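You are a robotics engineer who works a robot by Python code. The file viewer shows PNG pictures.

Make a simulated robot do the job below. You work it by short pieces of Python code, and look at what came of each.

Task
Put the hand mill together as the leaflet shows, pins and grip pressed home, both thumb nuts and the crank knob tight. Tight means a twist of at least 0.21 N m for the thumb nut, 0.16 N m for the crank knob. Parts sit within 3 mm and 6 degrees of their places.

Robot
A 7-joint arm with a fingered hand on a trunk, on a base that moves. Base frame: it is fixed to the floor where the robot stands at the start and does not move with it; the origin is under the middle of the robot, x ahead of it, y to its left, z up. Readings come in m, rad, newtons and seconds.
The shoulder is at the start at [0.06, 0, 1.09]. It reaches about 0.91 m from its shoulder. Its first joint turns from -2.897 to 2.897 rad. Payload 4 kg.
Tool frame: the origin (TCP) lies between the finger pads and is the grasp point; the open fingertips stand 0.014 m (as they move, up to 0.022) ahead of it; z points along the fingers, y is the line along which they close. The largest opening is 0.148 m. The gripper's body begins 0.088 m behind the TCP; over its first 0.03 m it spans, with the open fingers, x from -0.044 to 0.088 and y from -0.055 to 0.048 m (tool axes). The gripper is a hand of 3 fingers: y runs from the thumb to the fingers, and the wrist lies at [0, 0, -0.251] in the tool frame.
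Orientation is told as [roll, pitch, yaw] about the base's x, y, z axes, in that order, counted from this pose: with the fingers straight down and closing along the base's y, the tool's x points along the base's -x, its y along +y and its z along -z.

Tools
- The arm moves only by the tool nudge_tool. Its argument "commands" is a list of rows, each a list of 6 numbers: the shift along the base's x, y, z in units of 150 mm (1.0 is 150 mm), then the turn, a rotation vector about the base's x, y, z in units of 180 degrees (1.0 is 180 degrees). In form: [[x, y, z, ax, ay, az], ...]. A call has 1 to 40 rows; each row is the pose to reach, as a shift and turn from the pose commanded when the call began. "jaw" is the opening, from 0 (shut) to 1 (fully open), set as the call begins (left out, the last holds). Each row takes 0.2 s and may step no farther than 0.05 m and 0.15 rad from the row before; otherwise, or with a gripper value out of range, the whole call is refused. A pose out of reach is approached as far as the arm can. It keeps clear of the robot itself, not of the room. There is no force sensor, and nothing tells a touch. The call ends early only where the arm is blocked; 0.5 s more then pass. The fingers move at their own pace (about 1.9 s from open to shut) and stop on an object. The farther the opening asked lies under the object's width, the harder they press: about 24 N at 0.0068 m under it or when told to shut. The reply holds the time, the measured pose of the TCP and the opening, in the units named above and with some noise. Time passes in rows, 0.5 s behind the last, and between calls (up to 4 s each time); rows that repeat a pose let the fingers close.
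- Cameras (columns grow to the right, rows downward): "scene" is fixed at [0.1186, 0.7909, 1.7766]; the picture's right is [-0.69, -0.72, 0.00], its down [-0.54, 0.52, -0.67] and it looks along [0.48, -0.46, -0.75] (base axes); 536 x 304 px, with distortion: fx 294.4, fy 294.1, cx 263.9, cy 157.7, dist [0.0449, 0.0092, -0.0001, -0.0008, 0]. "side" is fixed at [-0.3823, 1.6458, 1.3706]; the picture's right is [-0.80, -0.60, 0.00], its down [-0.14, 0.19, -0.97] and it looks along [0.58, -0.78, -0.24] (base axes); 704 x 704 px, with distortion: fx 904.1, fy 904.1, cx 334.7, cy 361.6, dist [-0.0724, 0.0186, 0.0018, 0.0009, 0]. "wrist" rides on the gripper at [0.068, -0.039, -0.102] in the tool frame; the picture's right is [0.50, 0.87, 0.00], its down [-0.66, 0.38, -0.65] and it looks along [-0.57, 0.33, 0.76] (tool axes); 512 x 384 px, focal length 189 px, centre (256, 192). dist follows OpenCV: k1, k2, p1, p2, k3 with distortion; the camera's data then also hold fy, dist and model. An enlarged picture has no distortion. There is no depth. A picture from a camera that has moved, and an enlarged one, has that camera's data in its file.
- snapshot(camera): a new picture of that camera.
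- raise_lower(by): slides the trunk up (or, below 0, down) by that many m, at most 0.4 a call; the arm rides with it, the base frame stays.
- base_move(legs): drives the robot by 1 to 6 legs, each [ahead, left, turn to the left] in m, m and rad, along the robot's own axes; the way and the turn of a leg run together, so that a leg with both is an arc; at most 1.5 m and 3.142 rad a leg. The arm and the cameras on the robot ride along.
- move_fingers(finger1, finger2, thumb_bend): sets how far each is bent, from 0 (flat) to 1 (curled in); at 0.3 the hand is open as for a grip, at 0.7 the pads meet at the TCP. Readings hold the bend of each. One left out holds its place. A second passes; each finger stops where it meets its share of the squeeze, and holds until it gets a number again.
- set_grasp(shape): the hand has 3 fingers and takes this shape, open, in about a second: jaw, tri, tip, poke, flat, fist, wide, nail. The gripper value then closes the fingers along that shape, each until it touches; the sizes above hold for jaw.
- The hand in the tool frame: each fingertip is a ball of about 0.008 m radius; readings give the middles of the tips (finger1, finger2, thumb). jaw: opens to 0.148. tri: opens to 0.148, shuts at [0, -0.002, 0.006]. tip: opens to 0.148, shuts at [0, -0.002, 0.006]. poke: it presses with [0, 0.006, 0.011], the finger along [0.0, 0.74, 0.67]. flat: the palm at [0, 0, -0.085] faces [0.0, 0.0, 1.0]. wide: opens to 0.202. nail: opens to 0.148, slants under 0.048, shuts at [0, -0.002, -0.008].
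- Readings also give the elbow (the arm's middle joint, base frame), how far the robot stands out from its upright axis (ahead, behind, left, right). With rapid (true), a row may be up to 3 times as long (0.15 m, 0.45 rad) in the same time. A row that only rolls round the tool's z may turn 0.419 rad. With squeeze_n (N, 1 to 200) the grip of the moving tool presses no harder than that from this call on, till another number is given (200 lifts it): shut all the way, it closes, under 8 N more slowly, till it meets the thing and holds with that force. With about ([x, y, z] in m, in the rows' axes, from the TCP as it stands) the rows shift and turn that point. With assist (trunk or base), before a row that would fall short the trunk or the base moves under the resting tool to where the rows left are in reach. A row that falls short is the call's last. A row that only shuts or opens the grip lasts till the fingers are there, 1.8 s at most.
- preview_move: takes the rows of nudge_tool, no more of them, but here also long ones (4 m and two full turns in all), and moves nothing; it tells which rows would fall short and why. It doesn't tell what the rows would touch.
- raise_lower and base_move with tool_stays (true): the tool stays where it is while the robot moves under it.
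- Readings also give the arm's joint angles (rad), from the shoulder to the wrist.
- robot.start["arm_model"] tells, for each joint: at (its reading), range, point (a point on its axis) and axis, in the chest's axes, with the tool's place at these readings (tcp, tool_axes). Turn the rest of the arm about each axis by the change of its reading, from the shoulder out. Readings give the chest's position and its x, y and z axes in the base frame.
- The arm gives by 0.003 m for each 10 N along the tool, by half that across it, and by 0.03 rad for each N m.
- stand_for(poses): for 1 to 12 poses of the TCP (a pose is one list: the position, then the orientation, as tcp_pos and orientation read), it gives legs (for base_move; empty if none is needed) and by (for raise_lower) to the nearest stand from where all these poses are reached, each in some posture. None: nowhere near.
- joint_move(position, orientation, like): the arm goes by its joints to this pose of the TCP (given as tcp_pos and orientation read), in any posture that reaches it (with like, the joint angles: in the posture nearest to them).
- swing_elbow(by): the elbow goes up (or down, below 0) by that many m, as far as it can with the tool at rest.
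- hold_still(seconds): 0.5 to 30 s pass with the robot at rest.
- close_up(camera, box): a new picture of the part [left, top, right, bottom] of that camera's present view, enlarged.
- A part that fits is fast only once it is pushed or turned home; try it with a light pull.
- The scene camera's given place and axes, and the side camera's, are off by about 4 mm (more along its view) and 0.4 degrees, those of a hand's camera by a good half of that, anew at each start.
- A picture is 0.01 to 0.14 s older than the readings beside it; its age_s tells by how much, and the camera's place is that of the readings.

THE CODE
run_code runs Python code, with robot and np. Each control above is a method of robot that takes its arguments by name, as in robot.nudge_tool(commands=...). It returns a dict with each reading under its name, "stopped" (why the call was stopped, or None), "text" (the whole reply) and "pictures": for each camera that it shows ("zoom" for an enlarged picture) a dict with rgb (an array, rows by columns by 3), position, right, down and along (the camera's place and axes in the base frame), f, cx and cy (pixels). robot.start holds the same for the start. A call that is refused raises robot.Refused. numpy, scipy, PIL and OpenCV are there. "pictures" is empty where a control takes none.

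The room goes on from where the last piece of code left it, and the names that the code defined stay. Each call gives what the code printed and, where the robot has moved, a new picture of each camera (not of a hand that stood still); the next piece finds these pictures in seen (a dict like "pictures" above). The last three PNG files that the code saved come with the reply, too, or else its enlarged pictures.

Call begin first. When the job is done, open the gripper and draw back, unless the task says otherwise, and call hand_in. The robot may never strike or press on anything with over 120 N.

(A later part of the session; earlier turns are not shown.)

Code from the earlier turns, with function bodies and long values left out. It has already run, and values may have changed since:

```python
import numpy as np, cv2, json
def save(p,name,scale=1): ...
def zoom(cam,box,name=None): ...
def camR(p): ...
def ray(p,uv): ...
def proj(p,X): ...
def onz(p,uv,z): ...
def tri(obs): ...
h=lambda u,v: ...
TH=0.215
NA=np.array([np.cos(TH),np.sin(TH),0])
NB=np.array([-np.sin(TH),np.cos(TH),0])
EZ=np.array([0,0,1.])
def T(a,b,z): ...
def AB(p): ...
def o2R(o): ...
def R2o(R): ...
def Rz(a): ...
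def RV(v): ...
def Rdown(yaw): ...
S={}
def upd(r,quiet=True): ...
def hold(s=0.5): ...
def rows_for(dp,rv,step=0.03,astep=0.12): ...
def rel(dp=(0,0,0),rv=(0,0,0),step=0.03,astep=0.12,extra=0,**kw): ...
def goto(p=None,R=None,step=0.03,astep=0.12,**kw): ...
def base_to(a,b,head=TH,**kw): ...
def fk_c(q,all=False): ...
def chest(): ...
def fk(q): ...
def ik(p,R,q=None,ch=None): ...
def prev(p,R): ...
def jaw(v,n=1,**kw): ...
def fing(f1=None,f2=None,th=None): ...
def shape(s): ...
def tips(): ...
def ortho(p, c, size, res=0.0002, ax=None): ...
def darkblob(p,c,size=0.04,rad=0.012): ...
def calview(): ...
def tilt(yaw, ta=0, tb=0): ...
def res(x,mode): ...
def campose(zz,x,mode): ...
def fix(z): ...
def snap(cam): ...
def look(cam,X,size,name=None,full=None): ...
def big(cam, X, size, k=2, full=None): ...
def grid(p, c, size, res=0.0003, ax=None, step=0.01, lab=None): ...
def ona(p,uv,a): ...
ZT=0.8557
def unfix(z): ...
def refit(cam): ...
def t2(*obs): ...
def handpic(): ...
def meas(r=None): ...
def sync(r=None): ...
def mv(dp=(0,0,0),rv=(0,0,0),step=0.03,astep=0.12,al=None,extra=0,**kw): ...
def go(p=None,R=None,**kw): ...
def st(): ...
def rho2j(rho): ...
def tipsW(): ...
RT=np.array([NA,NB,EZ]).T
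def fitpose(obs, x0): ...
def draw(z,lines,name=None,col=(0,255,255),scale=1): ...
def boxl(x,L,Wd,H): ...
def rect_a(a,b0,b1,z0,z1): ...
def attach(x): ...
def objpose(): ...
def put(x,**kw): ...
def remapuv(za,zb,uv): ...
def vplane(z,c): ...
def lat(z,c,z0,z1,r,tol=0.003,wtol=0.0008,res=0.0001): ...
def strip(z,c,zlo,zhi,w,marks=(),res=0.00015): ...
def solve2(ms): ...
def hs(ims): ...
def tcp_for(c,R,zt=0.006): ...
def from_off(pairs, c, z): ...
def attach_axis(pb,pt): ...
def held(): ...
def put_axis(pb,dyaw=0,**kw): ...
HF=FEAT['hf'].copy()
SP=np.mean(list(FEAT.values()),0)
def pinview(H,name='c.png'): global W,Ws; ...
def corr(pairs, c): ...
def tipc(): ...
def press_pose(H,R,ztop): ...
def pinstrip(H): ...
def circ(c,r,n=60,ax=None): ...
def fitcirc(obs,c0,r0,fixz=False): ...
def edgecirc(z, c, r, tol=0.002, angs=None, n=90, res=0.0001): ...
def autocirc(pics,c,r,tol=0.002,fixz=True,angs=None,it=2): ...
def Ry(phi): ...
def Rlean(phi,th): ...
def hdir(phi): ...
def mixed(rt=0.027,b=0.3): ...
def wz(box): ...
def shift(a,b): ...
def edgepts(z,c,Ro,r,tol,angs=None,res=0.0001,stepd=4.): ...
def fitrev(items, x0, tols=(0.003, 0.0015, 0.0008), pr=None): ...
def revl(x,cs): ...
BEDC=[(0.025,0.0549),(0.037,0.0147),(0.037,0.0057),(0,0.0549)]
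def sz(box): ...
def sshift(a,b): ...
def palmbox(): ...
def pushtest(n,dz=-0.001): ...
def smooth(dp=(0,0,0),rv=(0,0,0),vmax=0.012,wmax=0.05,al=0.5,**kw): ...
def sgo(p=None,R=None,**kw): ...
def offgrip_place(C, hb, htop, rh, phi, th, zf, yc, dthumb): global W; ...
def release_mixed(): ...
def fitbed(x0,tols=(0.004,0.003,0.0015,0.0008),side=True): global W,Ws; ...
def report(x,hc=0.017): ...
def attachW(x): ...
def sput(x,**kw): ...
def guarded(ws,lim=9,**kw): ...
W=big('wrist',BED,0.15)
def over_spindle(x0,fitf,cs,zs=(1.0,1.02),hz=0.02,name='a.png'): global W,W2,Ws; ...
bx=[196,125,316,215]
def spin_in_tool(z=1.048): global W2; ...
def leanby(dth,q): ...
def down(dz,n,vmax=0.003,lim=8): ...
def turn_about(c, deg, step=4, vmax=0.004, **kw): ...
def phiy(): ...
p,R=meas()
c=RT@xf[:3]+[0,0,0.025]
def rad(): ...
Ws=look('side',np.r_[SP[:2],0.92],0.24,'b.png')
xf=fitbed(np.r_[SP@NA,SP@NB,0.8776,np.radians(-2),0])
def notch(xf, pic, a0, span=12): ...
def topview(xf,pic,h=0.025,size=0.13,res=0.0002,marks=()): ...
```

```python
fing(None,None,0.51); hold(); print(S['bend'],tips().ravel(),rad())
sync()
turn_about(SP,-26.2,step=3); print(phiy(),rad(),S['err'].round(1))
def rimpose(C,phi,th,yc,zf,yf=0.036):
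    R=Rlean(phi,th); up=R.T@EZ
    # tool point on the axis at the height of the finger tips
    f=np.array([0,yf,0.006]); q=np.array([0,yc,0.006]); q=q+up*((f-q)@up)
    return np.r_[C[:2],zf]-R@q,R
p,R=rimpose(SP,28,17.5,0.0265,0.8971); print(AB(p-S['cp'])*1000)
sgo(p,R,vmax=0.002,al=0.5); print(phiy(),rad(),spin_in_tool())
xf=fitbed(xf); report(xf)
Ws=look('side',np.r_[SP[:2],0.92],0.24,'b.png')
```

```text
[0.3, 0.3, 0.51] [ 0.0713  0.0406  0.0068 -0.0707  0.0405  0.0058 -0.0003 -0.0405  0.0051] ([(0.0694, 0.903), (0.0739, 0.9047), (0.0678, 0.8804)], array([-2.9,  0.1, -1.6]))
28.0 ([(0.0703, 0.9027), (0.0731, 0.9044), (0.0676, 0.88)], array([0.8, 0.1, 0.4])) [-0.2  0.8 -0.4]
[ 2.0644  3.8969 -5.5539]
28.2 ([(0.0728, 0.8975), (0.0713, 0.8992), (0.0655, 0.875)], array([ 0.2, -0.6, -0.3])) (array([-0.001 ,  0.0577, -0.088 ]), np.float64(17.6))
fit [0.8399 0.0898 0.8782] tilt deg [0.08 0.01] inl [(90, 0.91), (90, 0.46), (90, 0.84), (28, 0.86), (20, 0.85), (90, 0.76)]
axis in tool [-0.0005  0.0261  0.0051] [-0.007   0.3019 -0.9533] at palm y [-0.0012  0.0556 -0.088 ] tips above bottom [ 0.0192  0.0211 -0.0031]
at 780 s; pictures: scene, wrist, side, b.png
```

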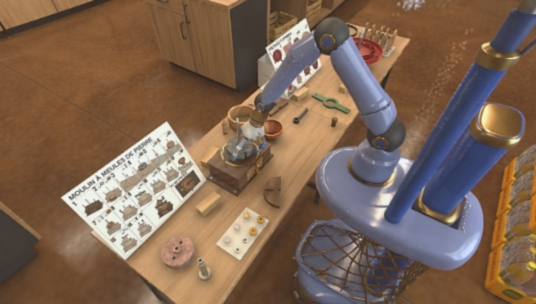

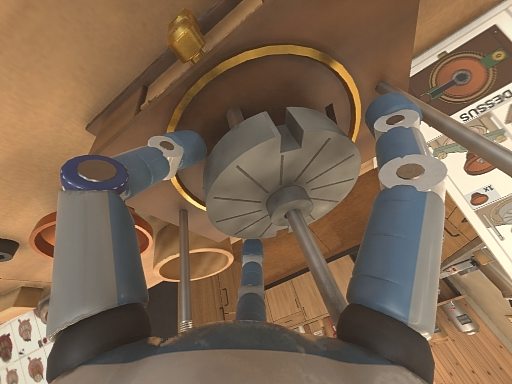

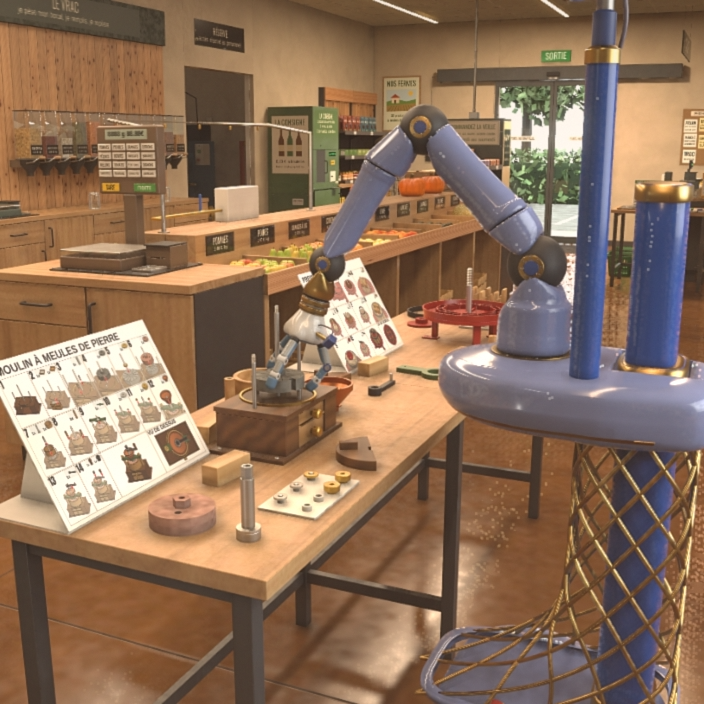

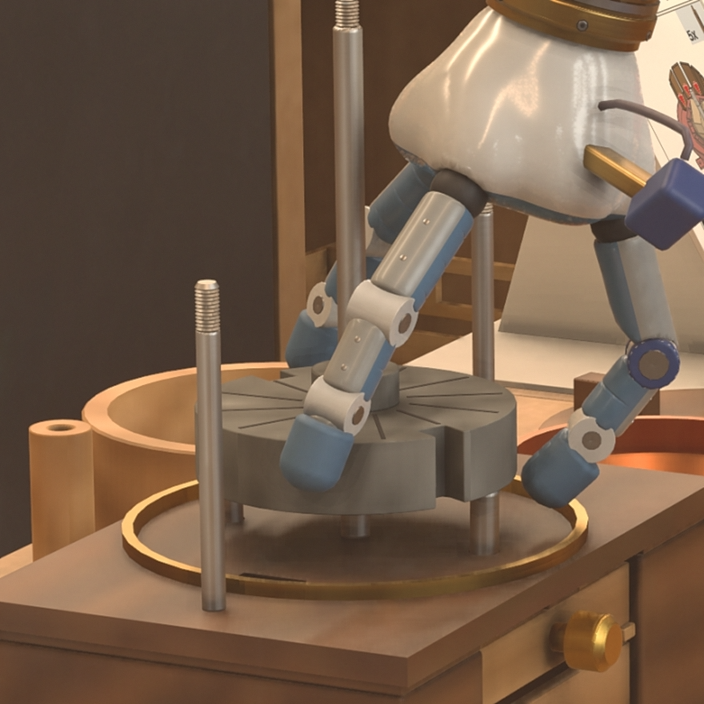

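```python
p,R=rimpose(SP-0.0015*NA-0.0007*NB,28,16.3,0.0285,0.8990); print(AB(p-S['cp'])*1000)
sgo(p,R,vmax=0.002,al=0); print(phiy(),rad(),spin_in_tool())
jaw(0,squeeze_n=14); hold(); print(S['bend'],tips().ravel(),rad())
xf=fitbed(xf); report(xf)
save(topview(xf,W,marks=(154,334)),'a.png')
Ws=look('side',np.r_[SP[:2],0.92],0.24,'b.png')
```

```text
[-2.5637 -1.4725  2.602 ]
28.0 ([(0.0729, 0.8996), (0.0709, 0.9004), (0.0671, 0.8784)], array([0.6, 1. , 0.3])) (array([-0.0006,  0.0566, -0.088 ]), np.float64(16.27))
[0.39, 0.37, 0.42] [ 0.0579  0.0311  0.007  -0.0612  0.0328  0.0068  0.     -0.0489  0.0078] ([(0.0583, 0.8979), (0.0614, 0.8986), (0.0715, 0.8742)], array([0. , 3.9, 0.1]))
fit [0.8409 0.0893 0.8783] tilt deg [-0.15 -0.1 ] inl [(90, 0.9), (90, 0.53), (90, 0.83), (28, 0.79), (20, 0.95), (90, 0.84)]
axis in tool [-0.001   0.0244  0.0077] [ 0.0026  0.2868 -0.958 ] at palm y [-0.0008  0.0531 -0.088 ] tips above bottom [ 0.0197  0.0201 -0.0041]
at 789 s; pictures: scene, wrist, side, a.png, b.png
```

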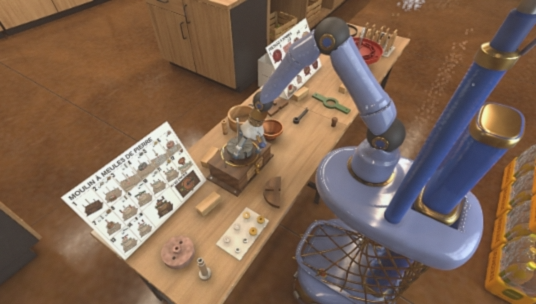

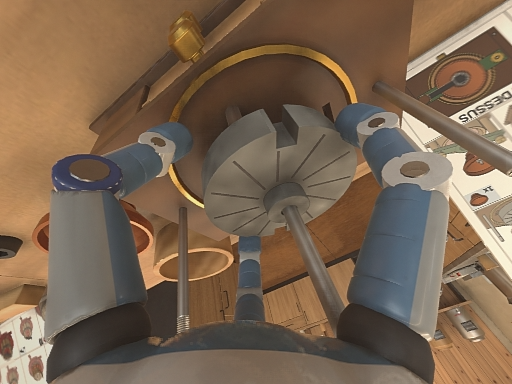

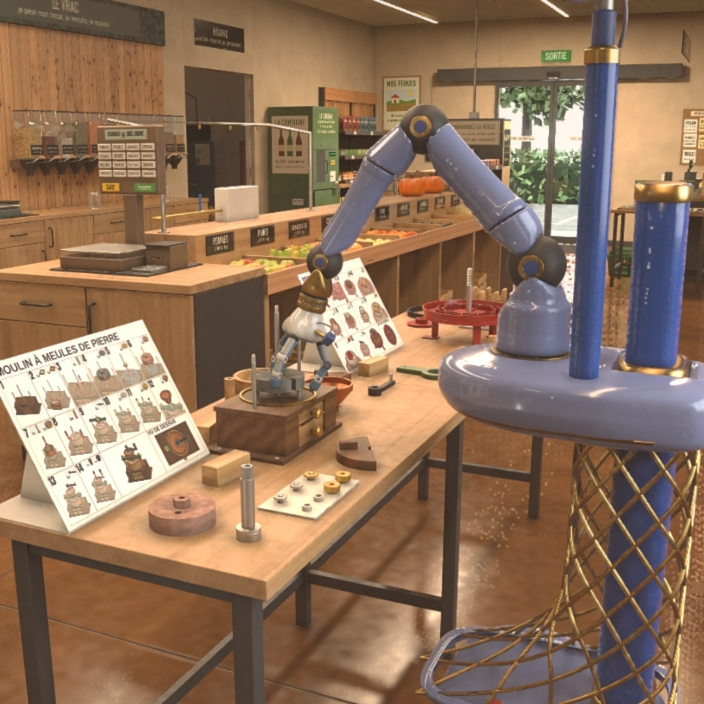

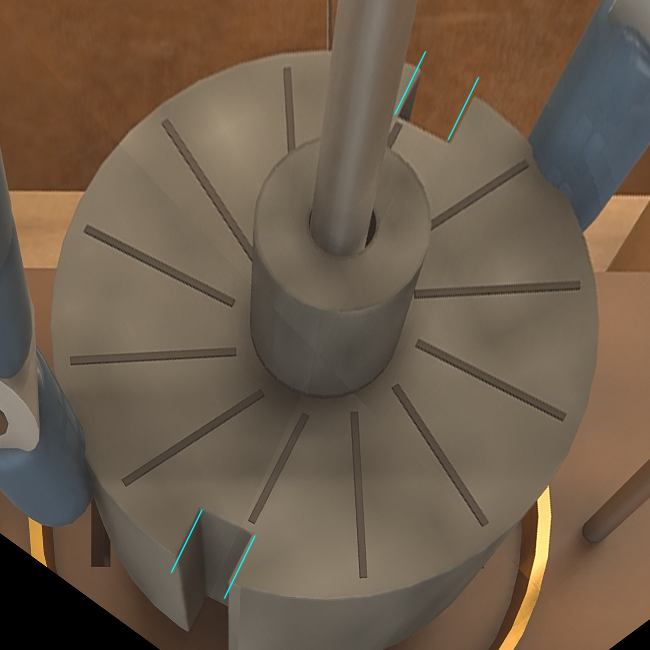

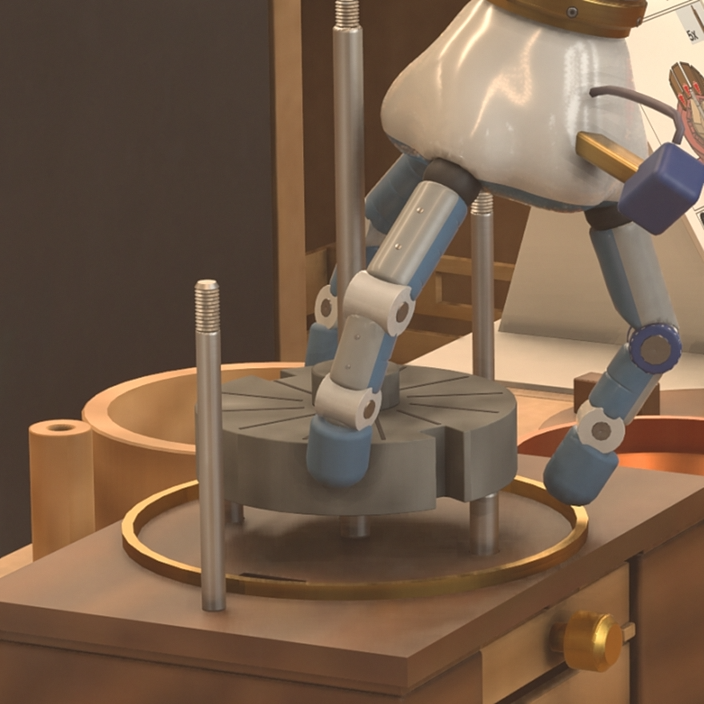

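```python
smooth(-0.003*hdir(28),vmax=0.001,al=0); print(tips().ravel(),rad(),spin_in_tool())
jaw(0,squeeze_n=25); hold(); print(S['bend'],tips().ravel(),rad(),spin_in_tool())
Ws=look('side',np.r_[SP[:2],0.92],0.24,'b.png')
```

```text
[ 0.059   0.0313  0.0068 -0.0612  0.0331  0.0073  0.     -0.0489  0.0078] ([(0.0597, 0.8972), (0.0609, 0.8973), (0.0727, 0.8733)], array([0.4, 5.4, 1.5])) (array([-0.0006,  0.0557, -0.088 ]), np.float64(16.66))
[0.39, 0.38, 0.53] [ 0.0588  0.0299  0.0064 -0.0597  0.0307  0.0075 -0.0006 -0.0389  0.0051] ([(0.0601, 0.8982), (0.0587, 0.8974), (0.0624, 0.8798)], array([1. , 7.1, 0.9])) (array([-0.0012,  0.0541, -0.088 ]), np.float64(16.66))
at 794 s; pictures: scene, wrist, side, b.png
```

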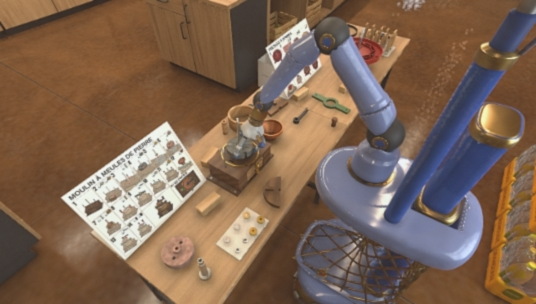

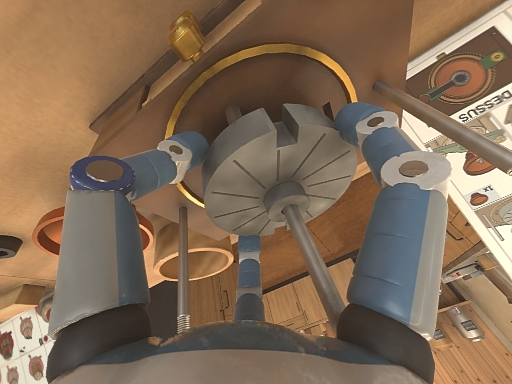

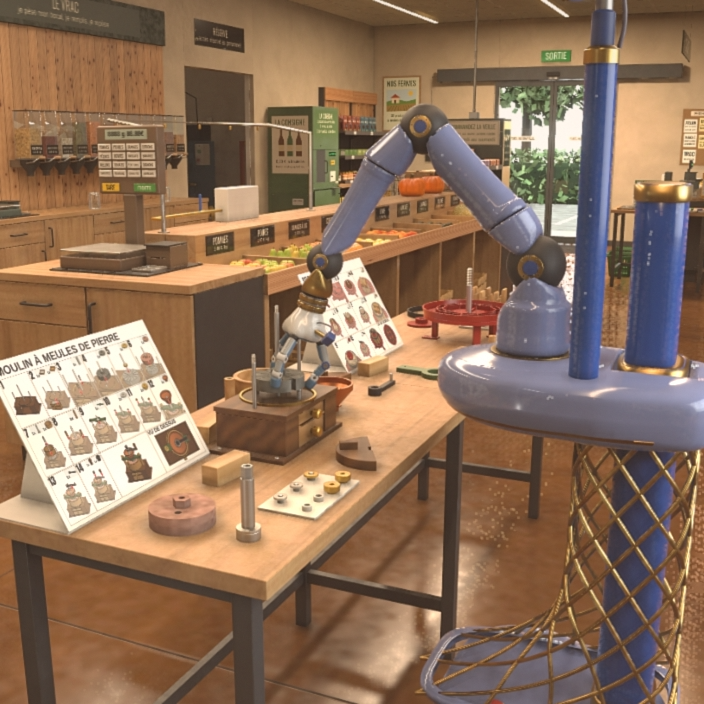

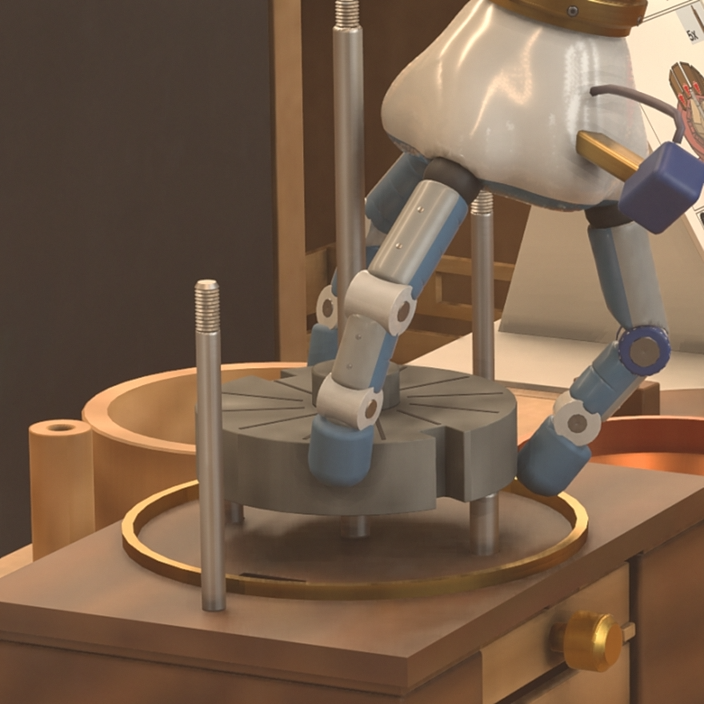

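```python
for i in range(2):
    smooth(0.003*hdir(28),vmax=0.001,al=0); hold(); print(S['bend'],tips().ravel(),rad(),spin_in_tool(),S['erot'].round(0))
xf=fitbed(xf); report(xf)
Ws=look('side',np.r_[SP[:2],0.92],0.24,'b.png')
```

```text
[0.39, 0.38, 0.52] [ 0.0592  0.0287  0.007  -0.0601  0.0308  0.0071 -0.0006 -0.0406  0.0061] ([(0.0598, 0.8967), (0.0598, 0.8974), (0.0632, 0.8778)], array([0.3, 4.7, 0.8])) (array([-0.0007,  0.0535, -0.088 ]), np.float64(16.67)) [ 2. -7.  2.]
[0.39, 0.38, 0.52] [ 0.0593  0.0284  0.0073 -0.0601  0.0308  0.0071 -0.0006 -0.0406  0.0061] ([(0.0605, 0.8974), (0.0594, 0.8984), (0.0623, 0.879)], array([ 0.9,  3. , -0.9])) (array([-0.0011,  0.0523, -0.088 ]), np.float64(16.54)) [ 1. -4.  1.]
fit [0.8401 0.0905 0.878 ] tilt deg [-0.15 -0.02] inl [(90, 0.94), (90, 0.6), (90, 0.78), (28, 0.79), (20, 0.95), (90, 0.74)]
axis in tool [-0.0005  0.0223  0.008 ] [ 0.0014  0.2855 -0.9584] at palm y [-0.0003  0.0509 -0.088 ] tips above bottom [0.0195 0.0202 0.0009]
at 797 s; pictures: scene, wrist, side, b.png
```

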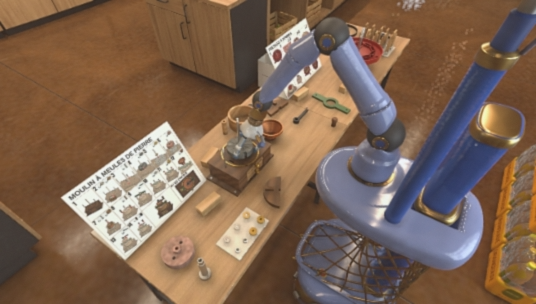

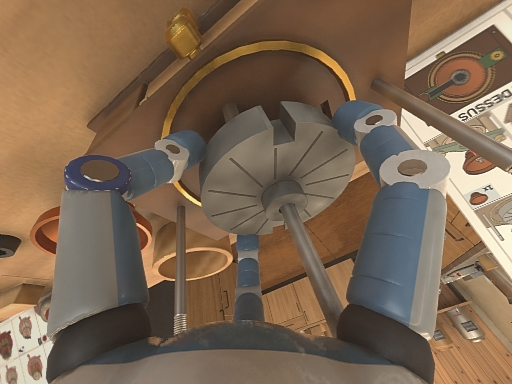

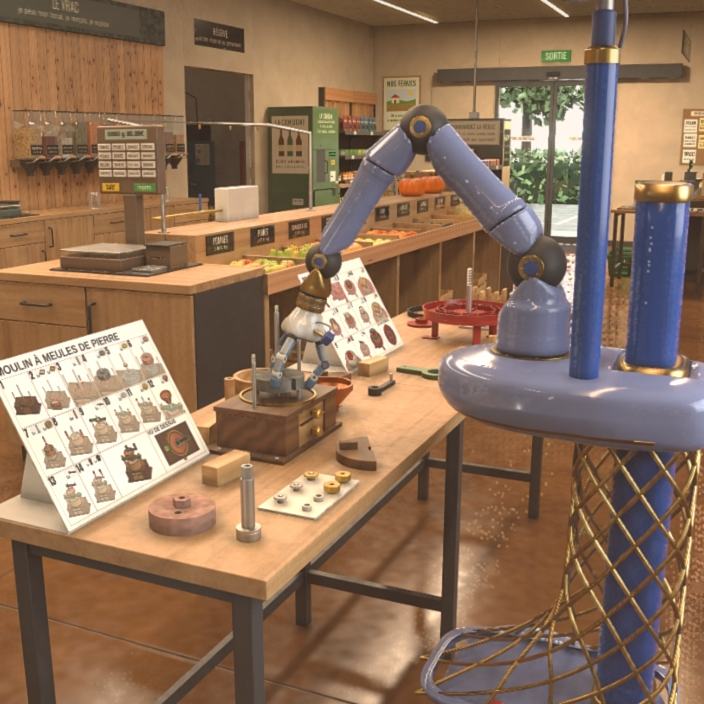

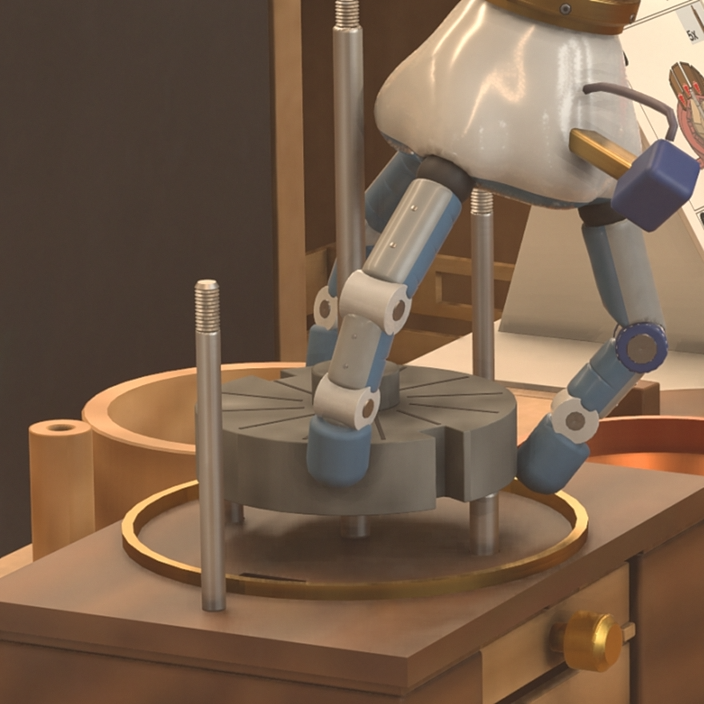

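```python
smooth(0.001*hdir(28)+[0,0,0.004],vmax=0.001,al=0); ref=wz(bx); print(rad())
for i in range(2):
    turn_about(SP,10,step=1.5); print(phiy(),rad(),S['erot'].round(0),shift(ref,wz(bx)),tips().ravel())
xf=fitbed(xf+[0,0,0.001,0,0]); report(xf)
save(topview(xf,W,marks=(174,354)),'a.png')
Ws=look('side',HF*[1,1,0]+[0,0,0.885],0.08,'b.png')
```

```text
([(0.0586, 0.8986), (0.0597, 0.8987), (0.0623, 0.8802)], array([0.6, 1.9, 1.8]))
38.0 ([(0.0586, 0.8985), (0.0605, 0.8987), (0.0616, 0.8803)], array([0.1, 2.6, 2.1])) [-7.  6. -1.] (-2, -3, 0.97) [ 0.0582  0.0278  0.0065 -0.0605  0.0281  0.0066 -0.0006 -0.0412  0.006 ]
47.8 ([(0.058, 0.8987), (0.0604, 0.8985), (0.0619, 0.8804)], array([-0.3,  2.4,  1.9])) [-7.  4. -4.] (-1, -3, 0.88) [ 0.0582  0.0278  0.0065 -0.0598  0.0288  0.0072 -0.0006 -0.0412  0.006 ]
fit [0.8421 0.0894 0.8777] tilt deg [-0.1  -0.21] inl [(90, 0.77), (90, 0.53), (90, 0.72), (28, 0.86), (20, 0.9), (90, 0.99)]
axis in tool [-0.0008  0.0216  0.009 ] [ 0.0027  0.272  -0.9623] at palm y [-0.0006  0.049  -0.088 ] tips above bottom [0.0212 0.0205 0.0028]
at 803 s; pictures: scene, wrist, side, a.png, b.png
```

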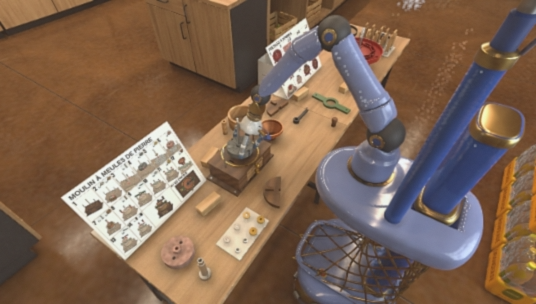

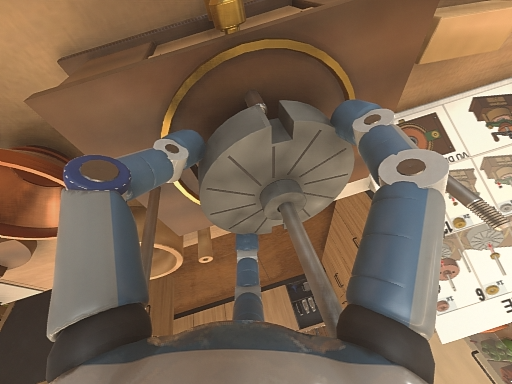

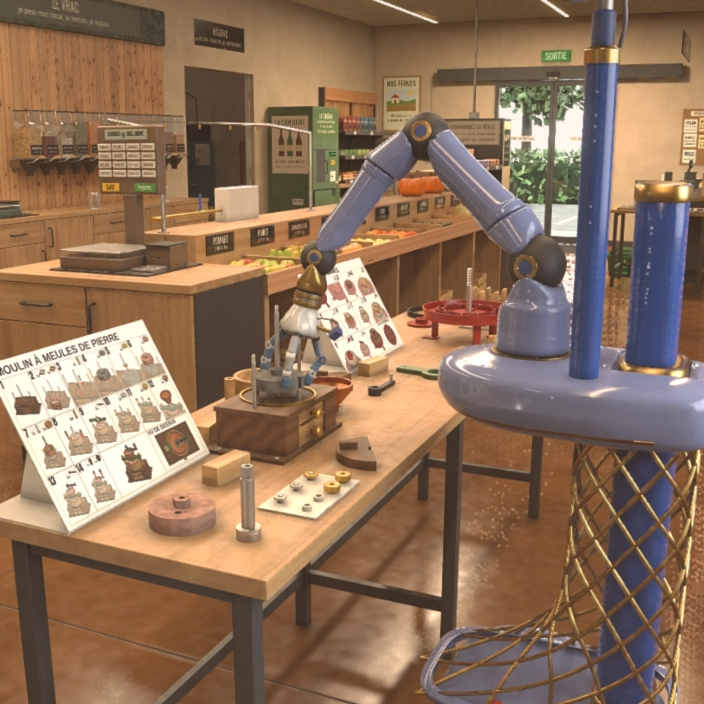

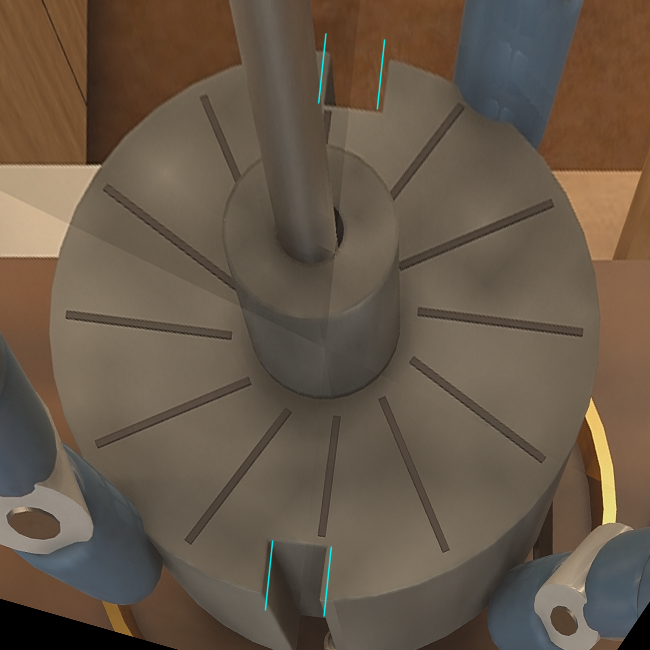

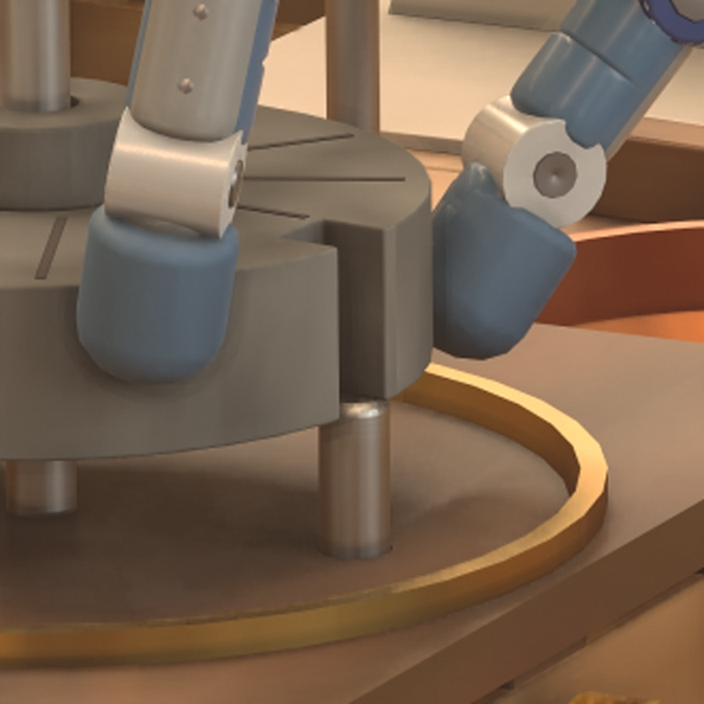

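```python
turn_about(SP,6.4,step=1); print(phiy(),rad(),S['erot'].round(0),shift(ref,wz(bx)),tips().ravel())
xf=fitbed(xf); report(xf)
save(topview(xf,W,marks=(180,0)),'a.png')
Wp=look('wrist',HF*[1,1,0]+[0,0,0.88],0.05,'c.png')
Ws=look('side',HF*[1,1,0]+[0,0,0.885],0.08,'b.png')
```

```text
54.3 ([(0.0613, 0.898), (0.0587, 0.8971), (0.0619, 0.8794)], array([1.3, 2.1, 2.9])) [-3.  8. -0.] (-5, -6, 0.82) [ 0.0597  0.0281  0.0067 -0.0598  0.0288  0.0072 -0.0006 -0.0412  0.006 ]
fit [0.8404 0.0907 0.8766] tilt deg [ 0.55 -0.29] inl [(90, 0.8), (90, 0.53), (90, 0.69), (28, 0.93), (20, 0.9), (90, 0.77)]
axis in tool [-0.0005  0.0213  0.009 ] [ 0.0032  0.2635 -0.9646] at palm y [-0.0002  0.0478 -0.088 ] tips above bottom [0.0212 0.0206 0.0035]
at 804 s; pictures: scene, wrist, side, a.png, c.png, b.png
```

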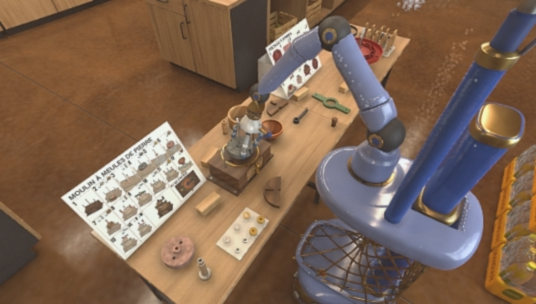

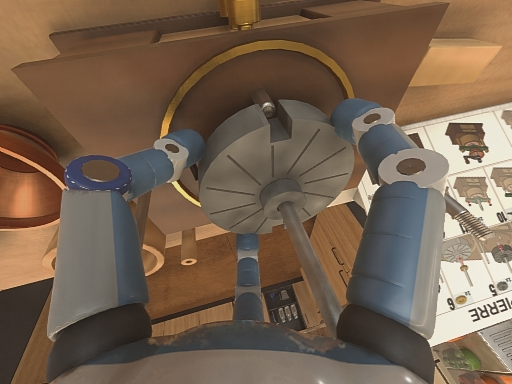

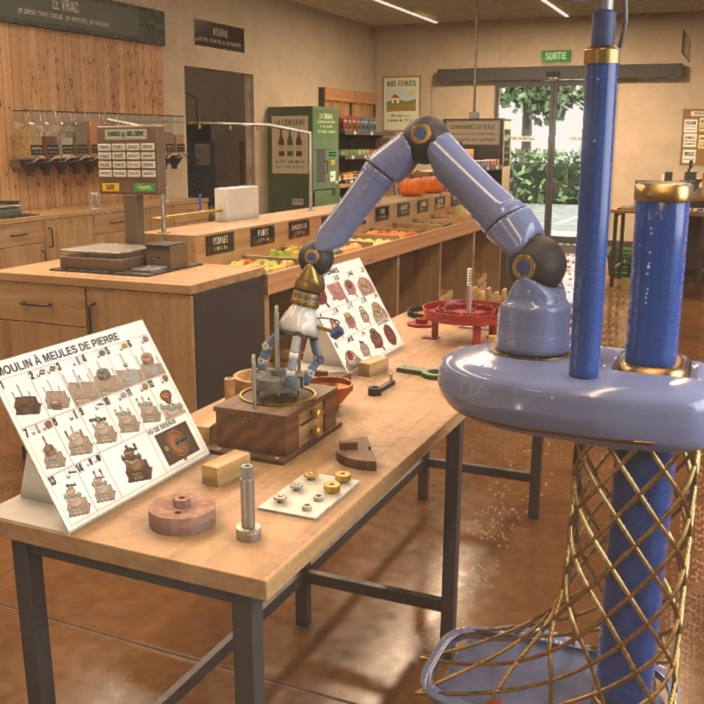

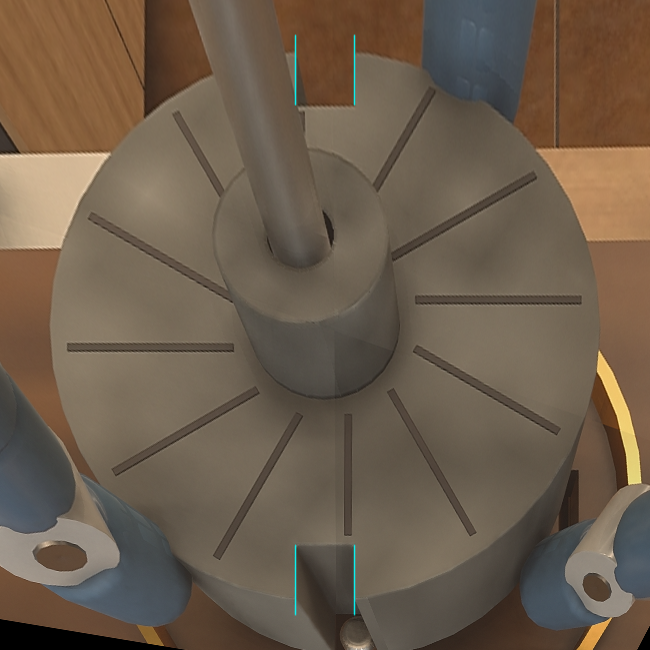

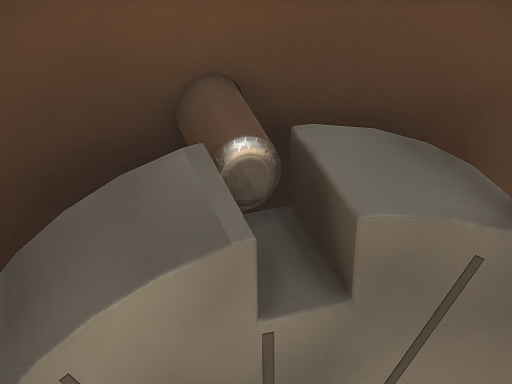

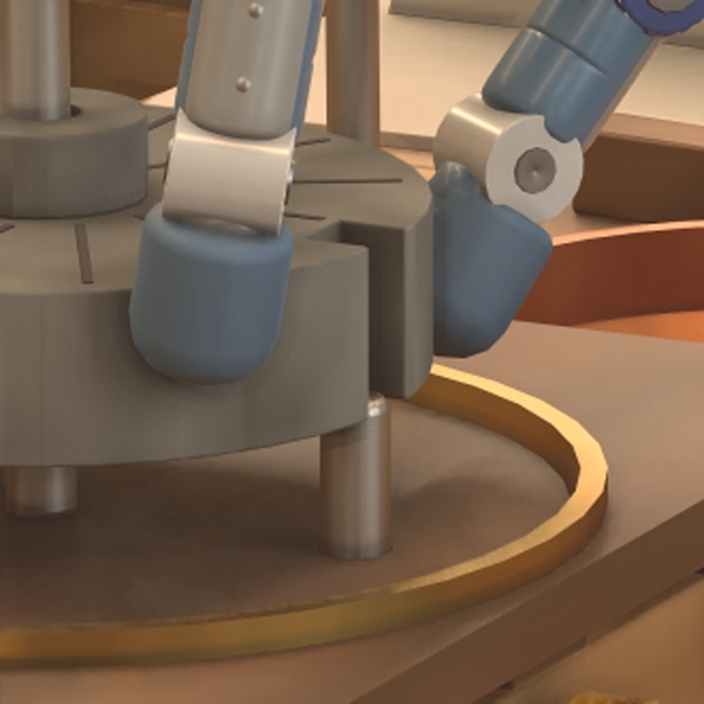

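```python
ref=wz(bx)
for i in range(4):
    smooth((0,0,-0.004),vmax=0.0012,al=0); print(rad(),S['erot'].round(0),shift(ref,wz(bx)),tips()[2])
xf[2]-=0.014; xf=fitbed(xf); report(xf)
Ws=look('side',np.r_[SP[:2],0.885],0.2,'b.png')
```

```text
([(0.0609, 0.8942), (0.059, 0.8932), (0.0621, 0.8757)], array([0.9, 1.9, 2.6])) [-4. 10.  2.] (1, 1, 0.99) [-0.0006 -0.0412  0.006 ]
([(0.0603, 0.8898), (0.0597, 0.8887), (0.0629, 0.8707)], array([0.3, 2.4, 3.2])) [-3. 10.  1.] (0, 0, 0.98) [-0.0007 -0.0427  0.0061]
([(0.0593, 0.8867), (0.0593, 0.8862), (0.0634, 0.8677)], array([0.6, 2.2, 2.1])) [-4. 11.  1.] (1, 1, 0.97) [-0.0007 -0.0427  0.0061]
([(0.0589, 0.8832), (0.0597, 0.8826), (0.0612, 0.8651)], array([0.2, 2.8, 1.8])) [-4. 11.  2.] (1, 1, 0.97) [ 0.0006 -0.0408  0.0057]
fit [0.8415 0.0902 0.8616] tilt deg [0.21 0.18] inl [(90, 0.89), (90, 0.57), (90, 0.8), (28, 0.82), (20, 0.95), (90, 0.99)]
axis in tool [-0.0007  0.0213  0.0092] [ 0.0022  0.2705 -0.9627] at palm y [-0.0005  0.0486 -0.088 ] tips above bottom [0.0213 0.0213 0.0036]
at 810 s; pictures: scene, wrist, side, b.png
```

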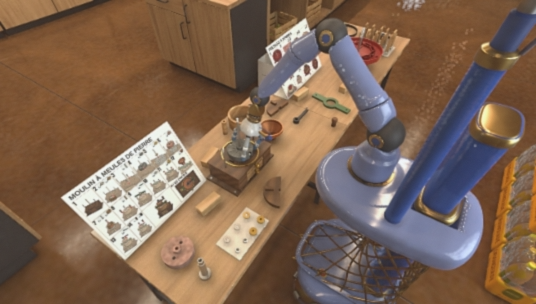

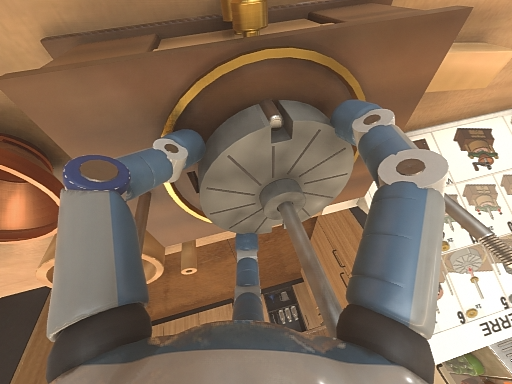

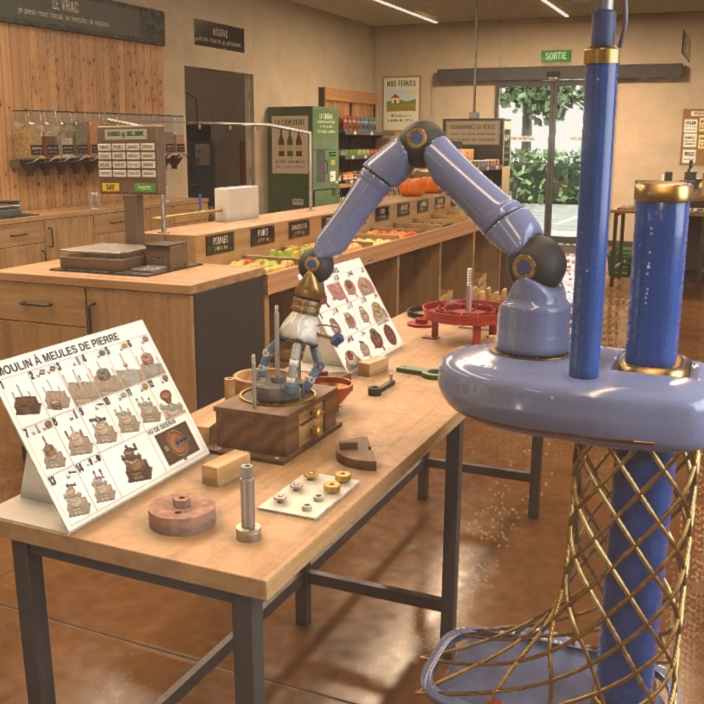

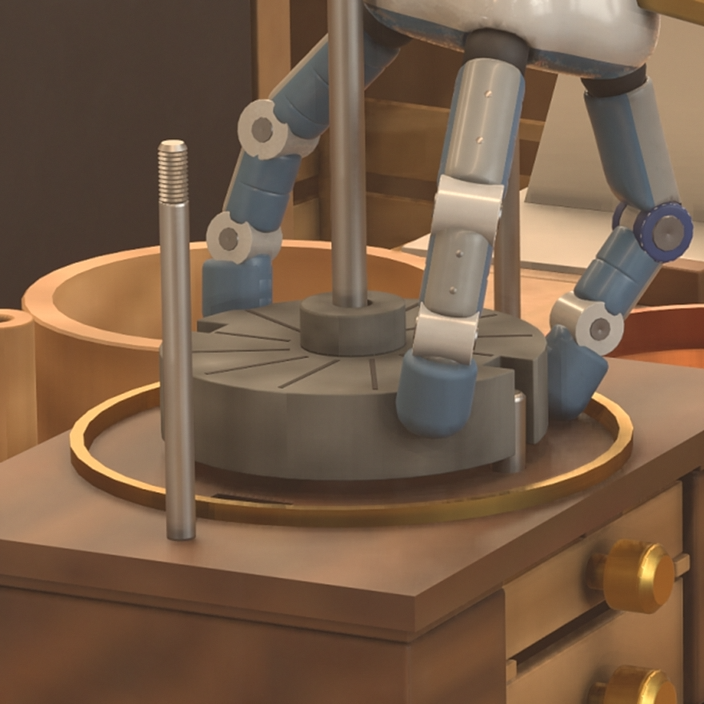

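```python
smooth((0,0,-0.004),vmax=0.001,al=0); print(rad(),S['erot'].round(0),shift(ref,wz(bx)),tips()[2])
for sq in (10,4):
    jaw(0,squeeze_n=sq); hold(); print(sq,rad(),S['erot'].round(0),shift(ref,wz(bx)),tips().ravel())
xf[2]-=0.003; xf=fitbed(xf); report(xf)
Ws=look('side',np.r_[SP[:2],0.885],0.2,'b.png')
```

```text
([(0.0597, 0.8811), (0.0602, 0.8812), (0.0615, 0.8636)], array([ 1. ,  3.6, -0.2])) [-9. 11.  2.] (3, 2, 0.97) [ 0.0002 -0.0412  0.0054]
10 ([(0.0598, 0.8812), (0.0601, 0.8808), (0.0626, 0.8631)], array([ 0.6,  3.3, -1.2])) [-9. 11.  2.] (-1, -6, 0.94) [ 0.0588  0.0284  0.0075 -0.0605  0.0288  0.0077  0.0004 -0.042   0.0066]
4 ([(0.0568, 0.8856), (0.0581, 0.8856), (0.0702, 0.8643)], array([ 0.2,  3. , -4.4])) [-9. 11.  2.] (-9, -38, 0.92) [ 0.0561  0.031   0.0067 -0.058   0.0314  0.0071  0.0005 -0.0488  0.0063]
fit [0.8413 0.0894 0.8581] tilt deg [-0.52  0.67] inl [(90, 0.48), (90, 0.5), (90, 0.57), (28, 0.89), (20, 0.8), (90, 0.83)]
axis in tool [-0.0009  0.0206  0.0149] [-0.0064  0.2868 -0.958 ] at palm y [-0.0016  0.0514 -0.088 ] tips above bottom [0.0274 0.0279 0.0053]
at 816 s; pictures: scene, wrist, side, b.png
```

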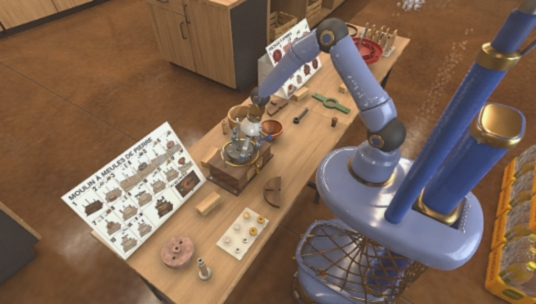

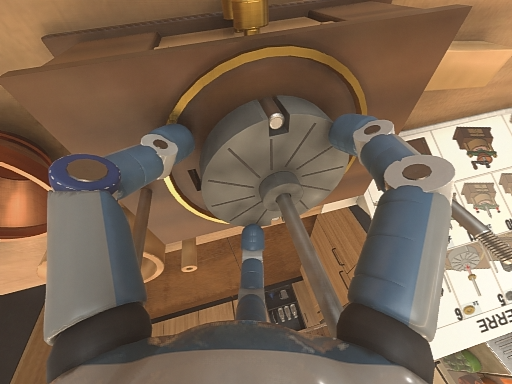

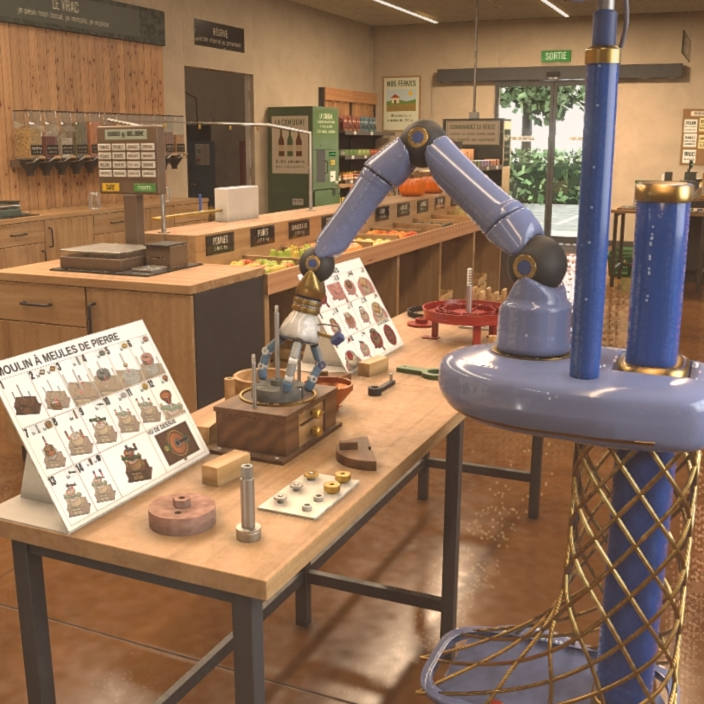

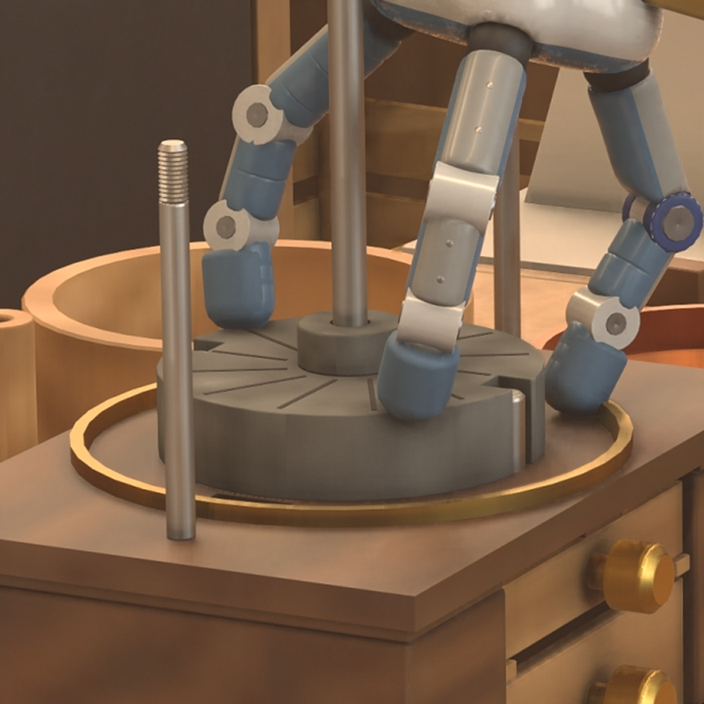

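```python
smooth([0,0,0.025]-0.002*hdir(54),vmax=0.004,al=0,jaw=rho2j(0.050),squeeze_n=200); print(rad(),tips().ravel())
smooth([0,0,0.03]-0.012*hdir(54),vmax=0.008,al=0.5)
xf=fitbed(np.r_[SP@NA,SP@NB,ZT,0,0]); print(xf)
save(draw(Ws,revl(xf,BEDC)),'a.png')
mv([0,0,0.16]-0.01*hdir(54),step=0.025); st()
zoom('side',[0,310,220,540],'b.png')
```

```text
([(0.0437, 0.904), (0.0425, 0.9041), (0.0747, 0.8832)], array([0.3, 0.6, 1.1])) [ 0.0433  0.0244  0.006  -0.0428  0.0249  0.0057 -0.0007 -0.0504  0.0058]
fit [0.8407 0.0896 0.8557] tilt deg [-0.09 -0.15] inl [(90, 0.72), (90, 0.37), (90, 0.69), (28, 0.79), (20, 0.95), (90, 0.74)]
[ 0.8407  0.0896  0.8557 -0.0016 -0.0027]
t 824.3 ab [0.8112 0.0502 1.0937] err [-1.   0.6  0.3] [-1.  2. -1.] yaw -0.622 w 0.084 q [0.48, 0.332, 0.597, 1.784, 0.037, 0.894, -0.874]
at 824 s; pictures: scene, wrist, side, a.png, b.png
```

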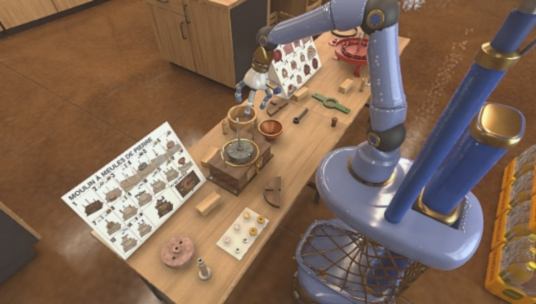

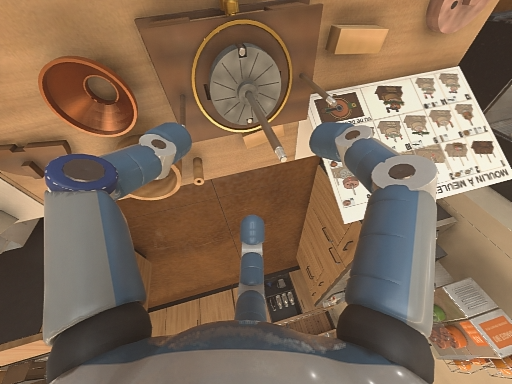

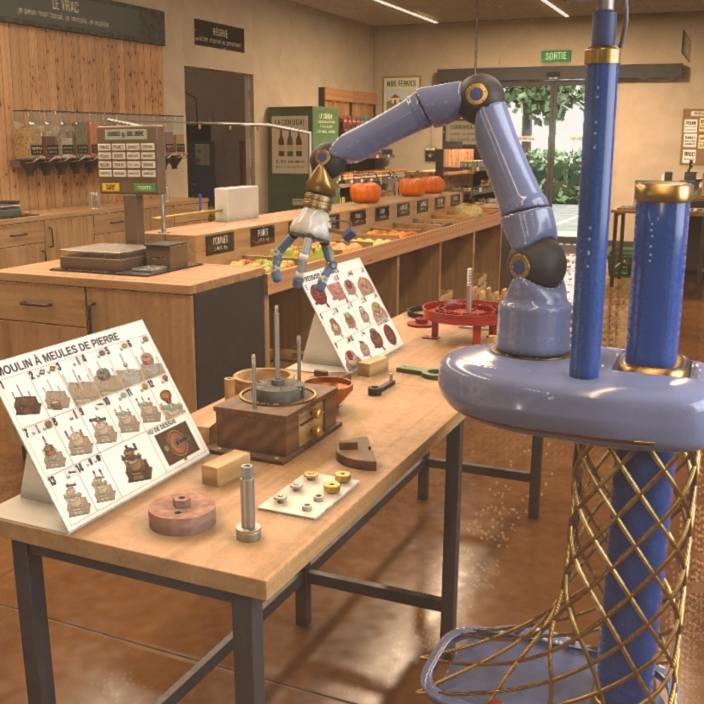

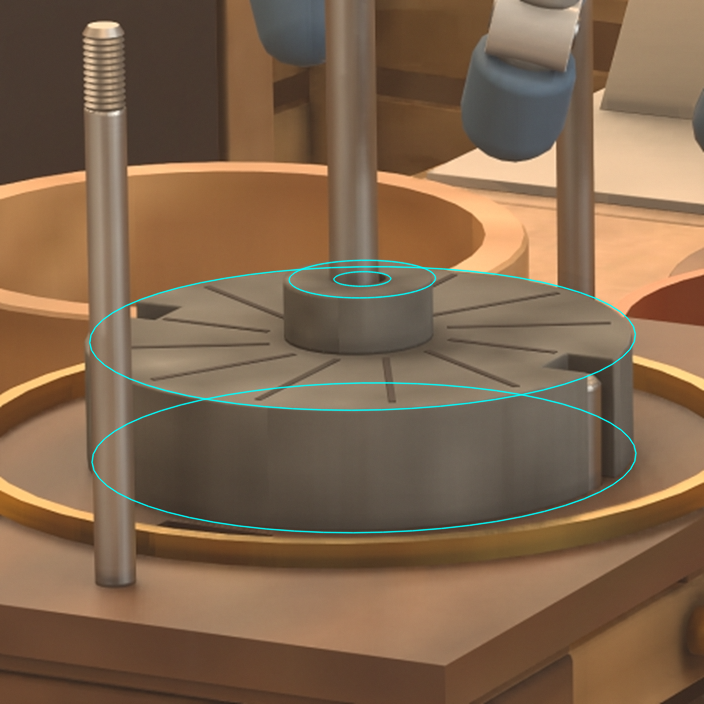

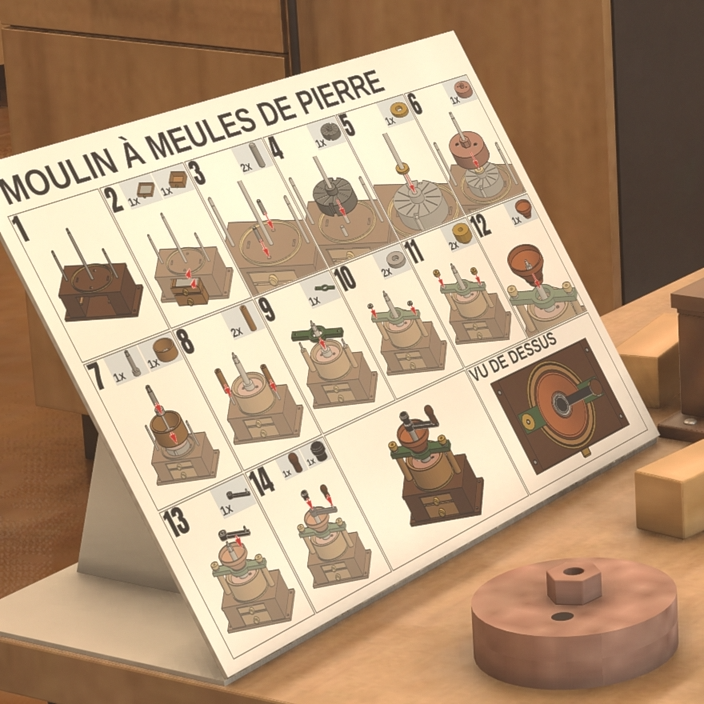

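```python
go(T(0.72,0.05,1.12),Rdown(TH)); st()
base_to(0.28,0.20); sync()
go(T(0.68,0.29,0.93),Rdown(TH)); go(T(0.68,0.29,0.88),Rdown(TH)); st()
W=big('wrist',T(0.645,0.33,0.77),0.2); save(grid(W,T(0.645,0.33,0.779),(0.22,0.14),0.00022),'a.png')
```

```text
t 825.8 ab [0.7211 0.0509 1.1177] err [ 1.1  0.9 -2.3] [-3. -4.  4.] yaw 0.004 w 0.084 q [0.459, 0.161, 0.689, 1.885, -0.115, 1.134, -1.281]
base [0.2799 0.2018 1.1442] [0.2308, 0.2532, 0.239] [0.516, 0.293, 0.325, 0.307]
t 830.7 ab [0.6795 0.2903 0.8807] err [-0.5  0.3  0.7] [-1.  1. -1.] yaw -0.001 w 0.0839 q [0.131, 0.562, 0.415, 2.244, -0.541, 0.433, -0.826]
at 831 s; pictures: scene, wrist, side, a.png
```

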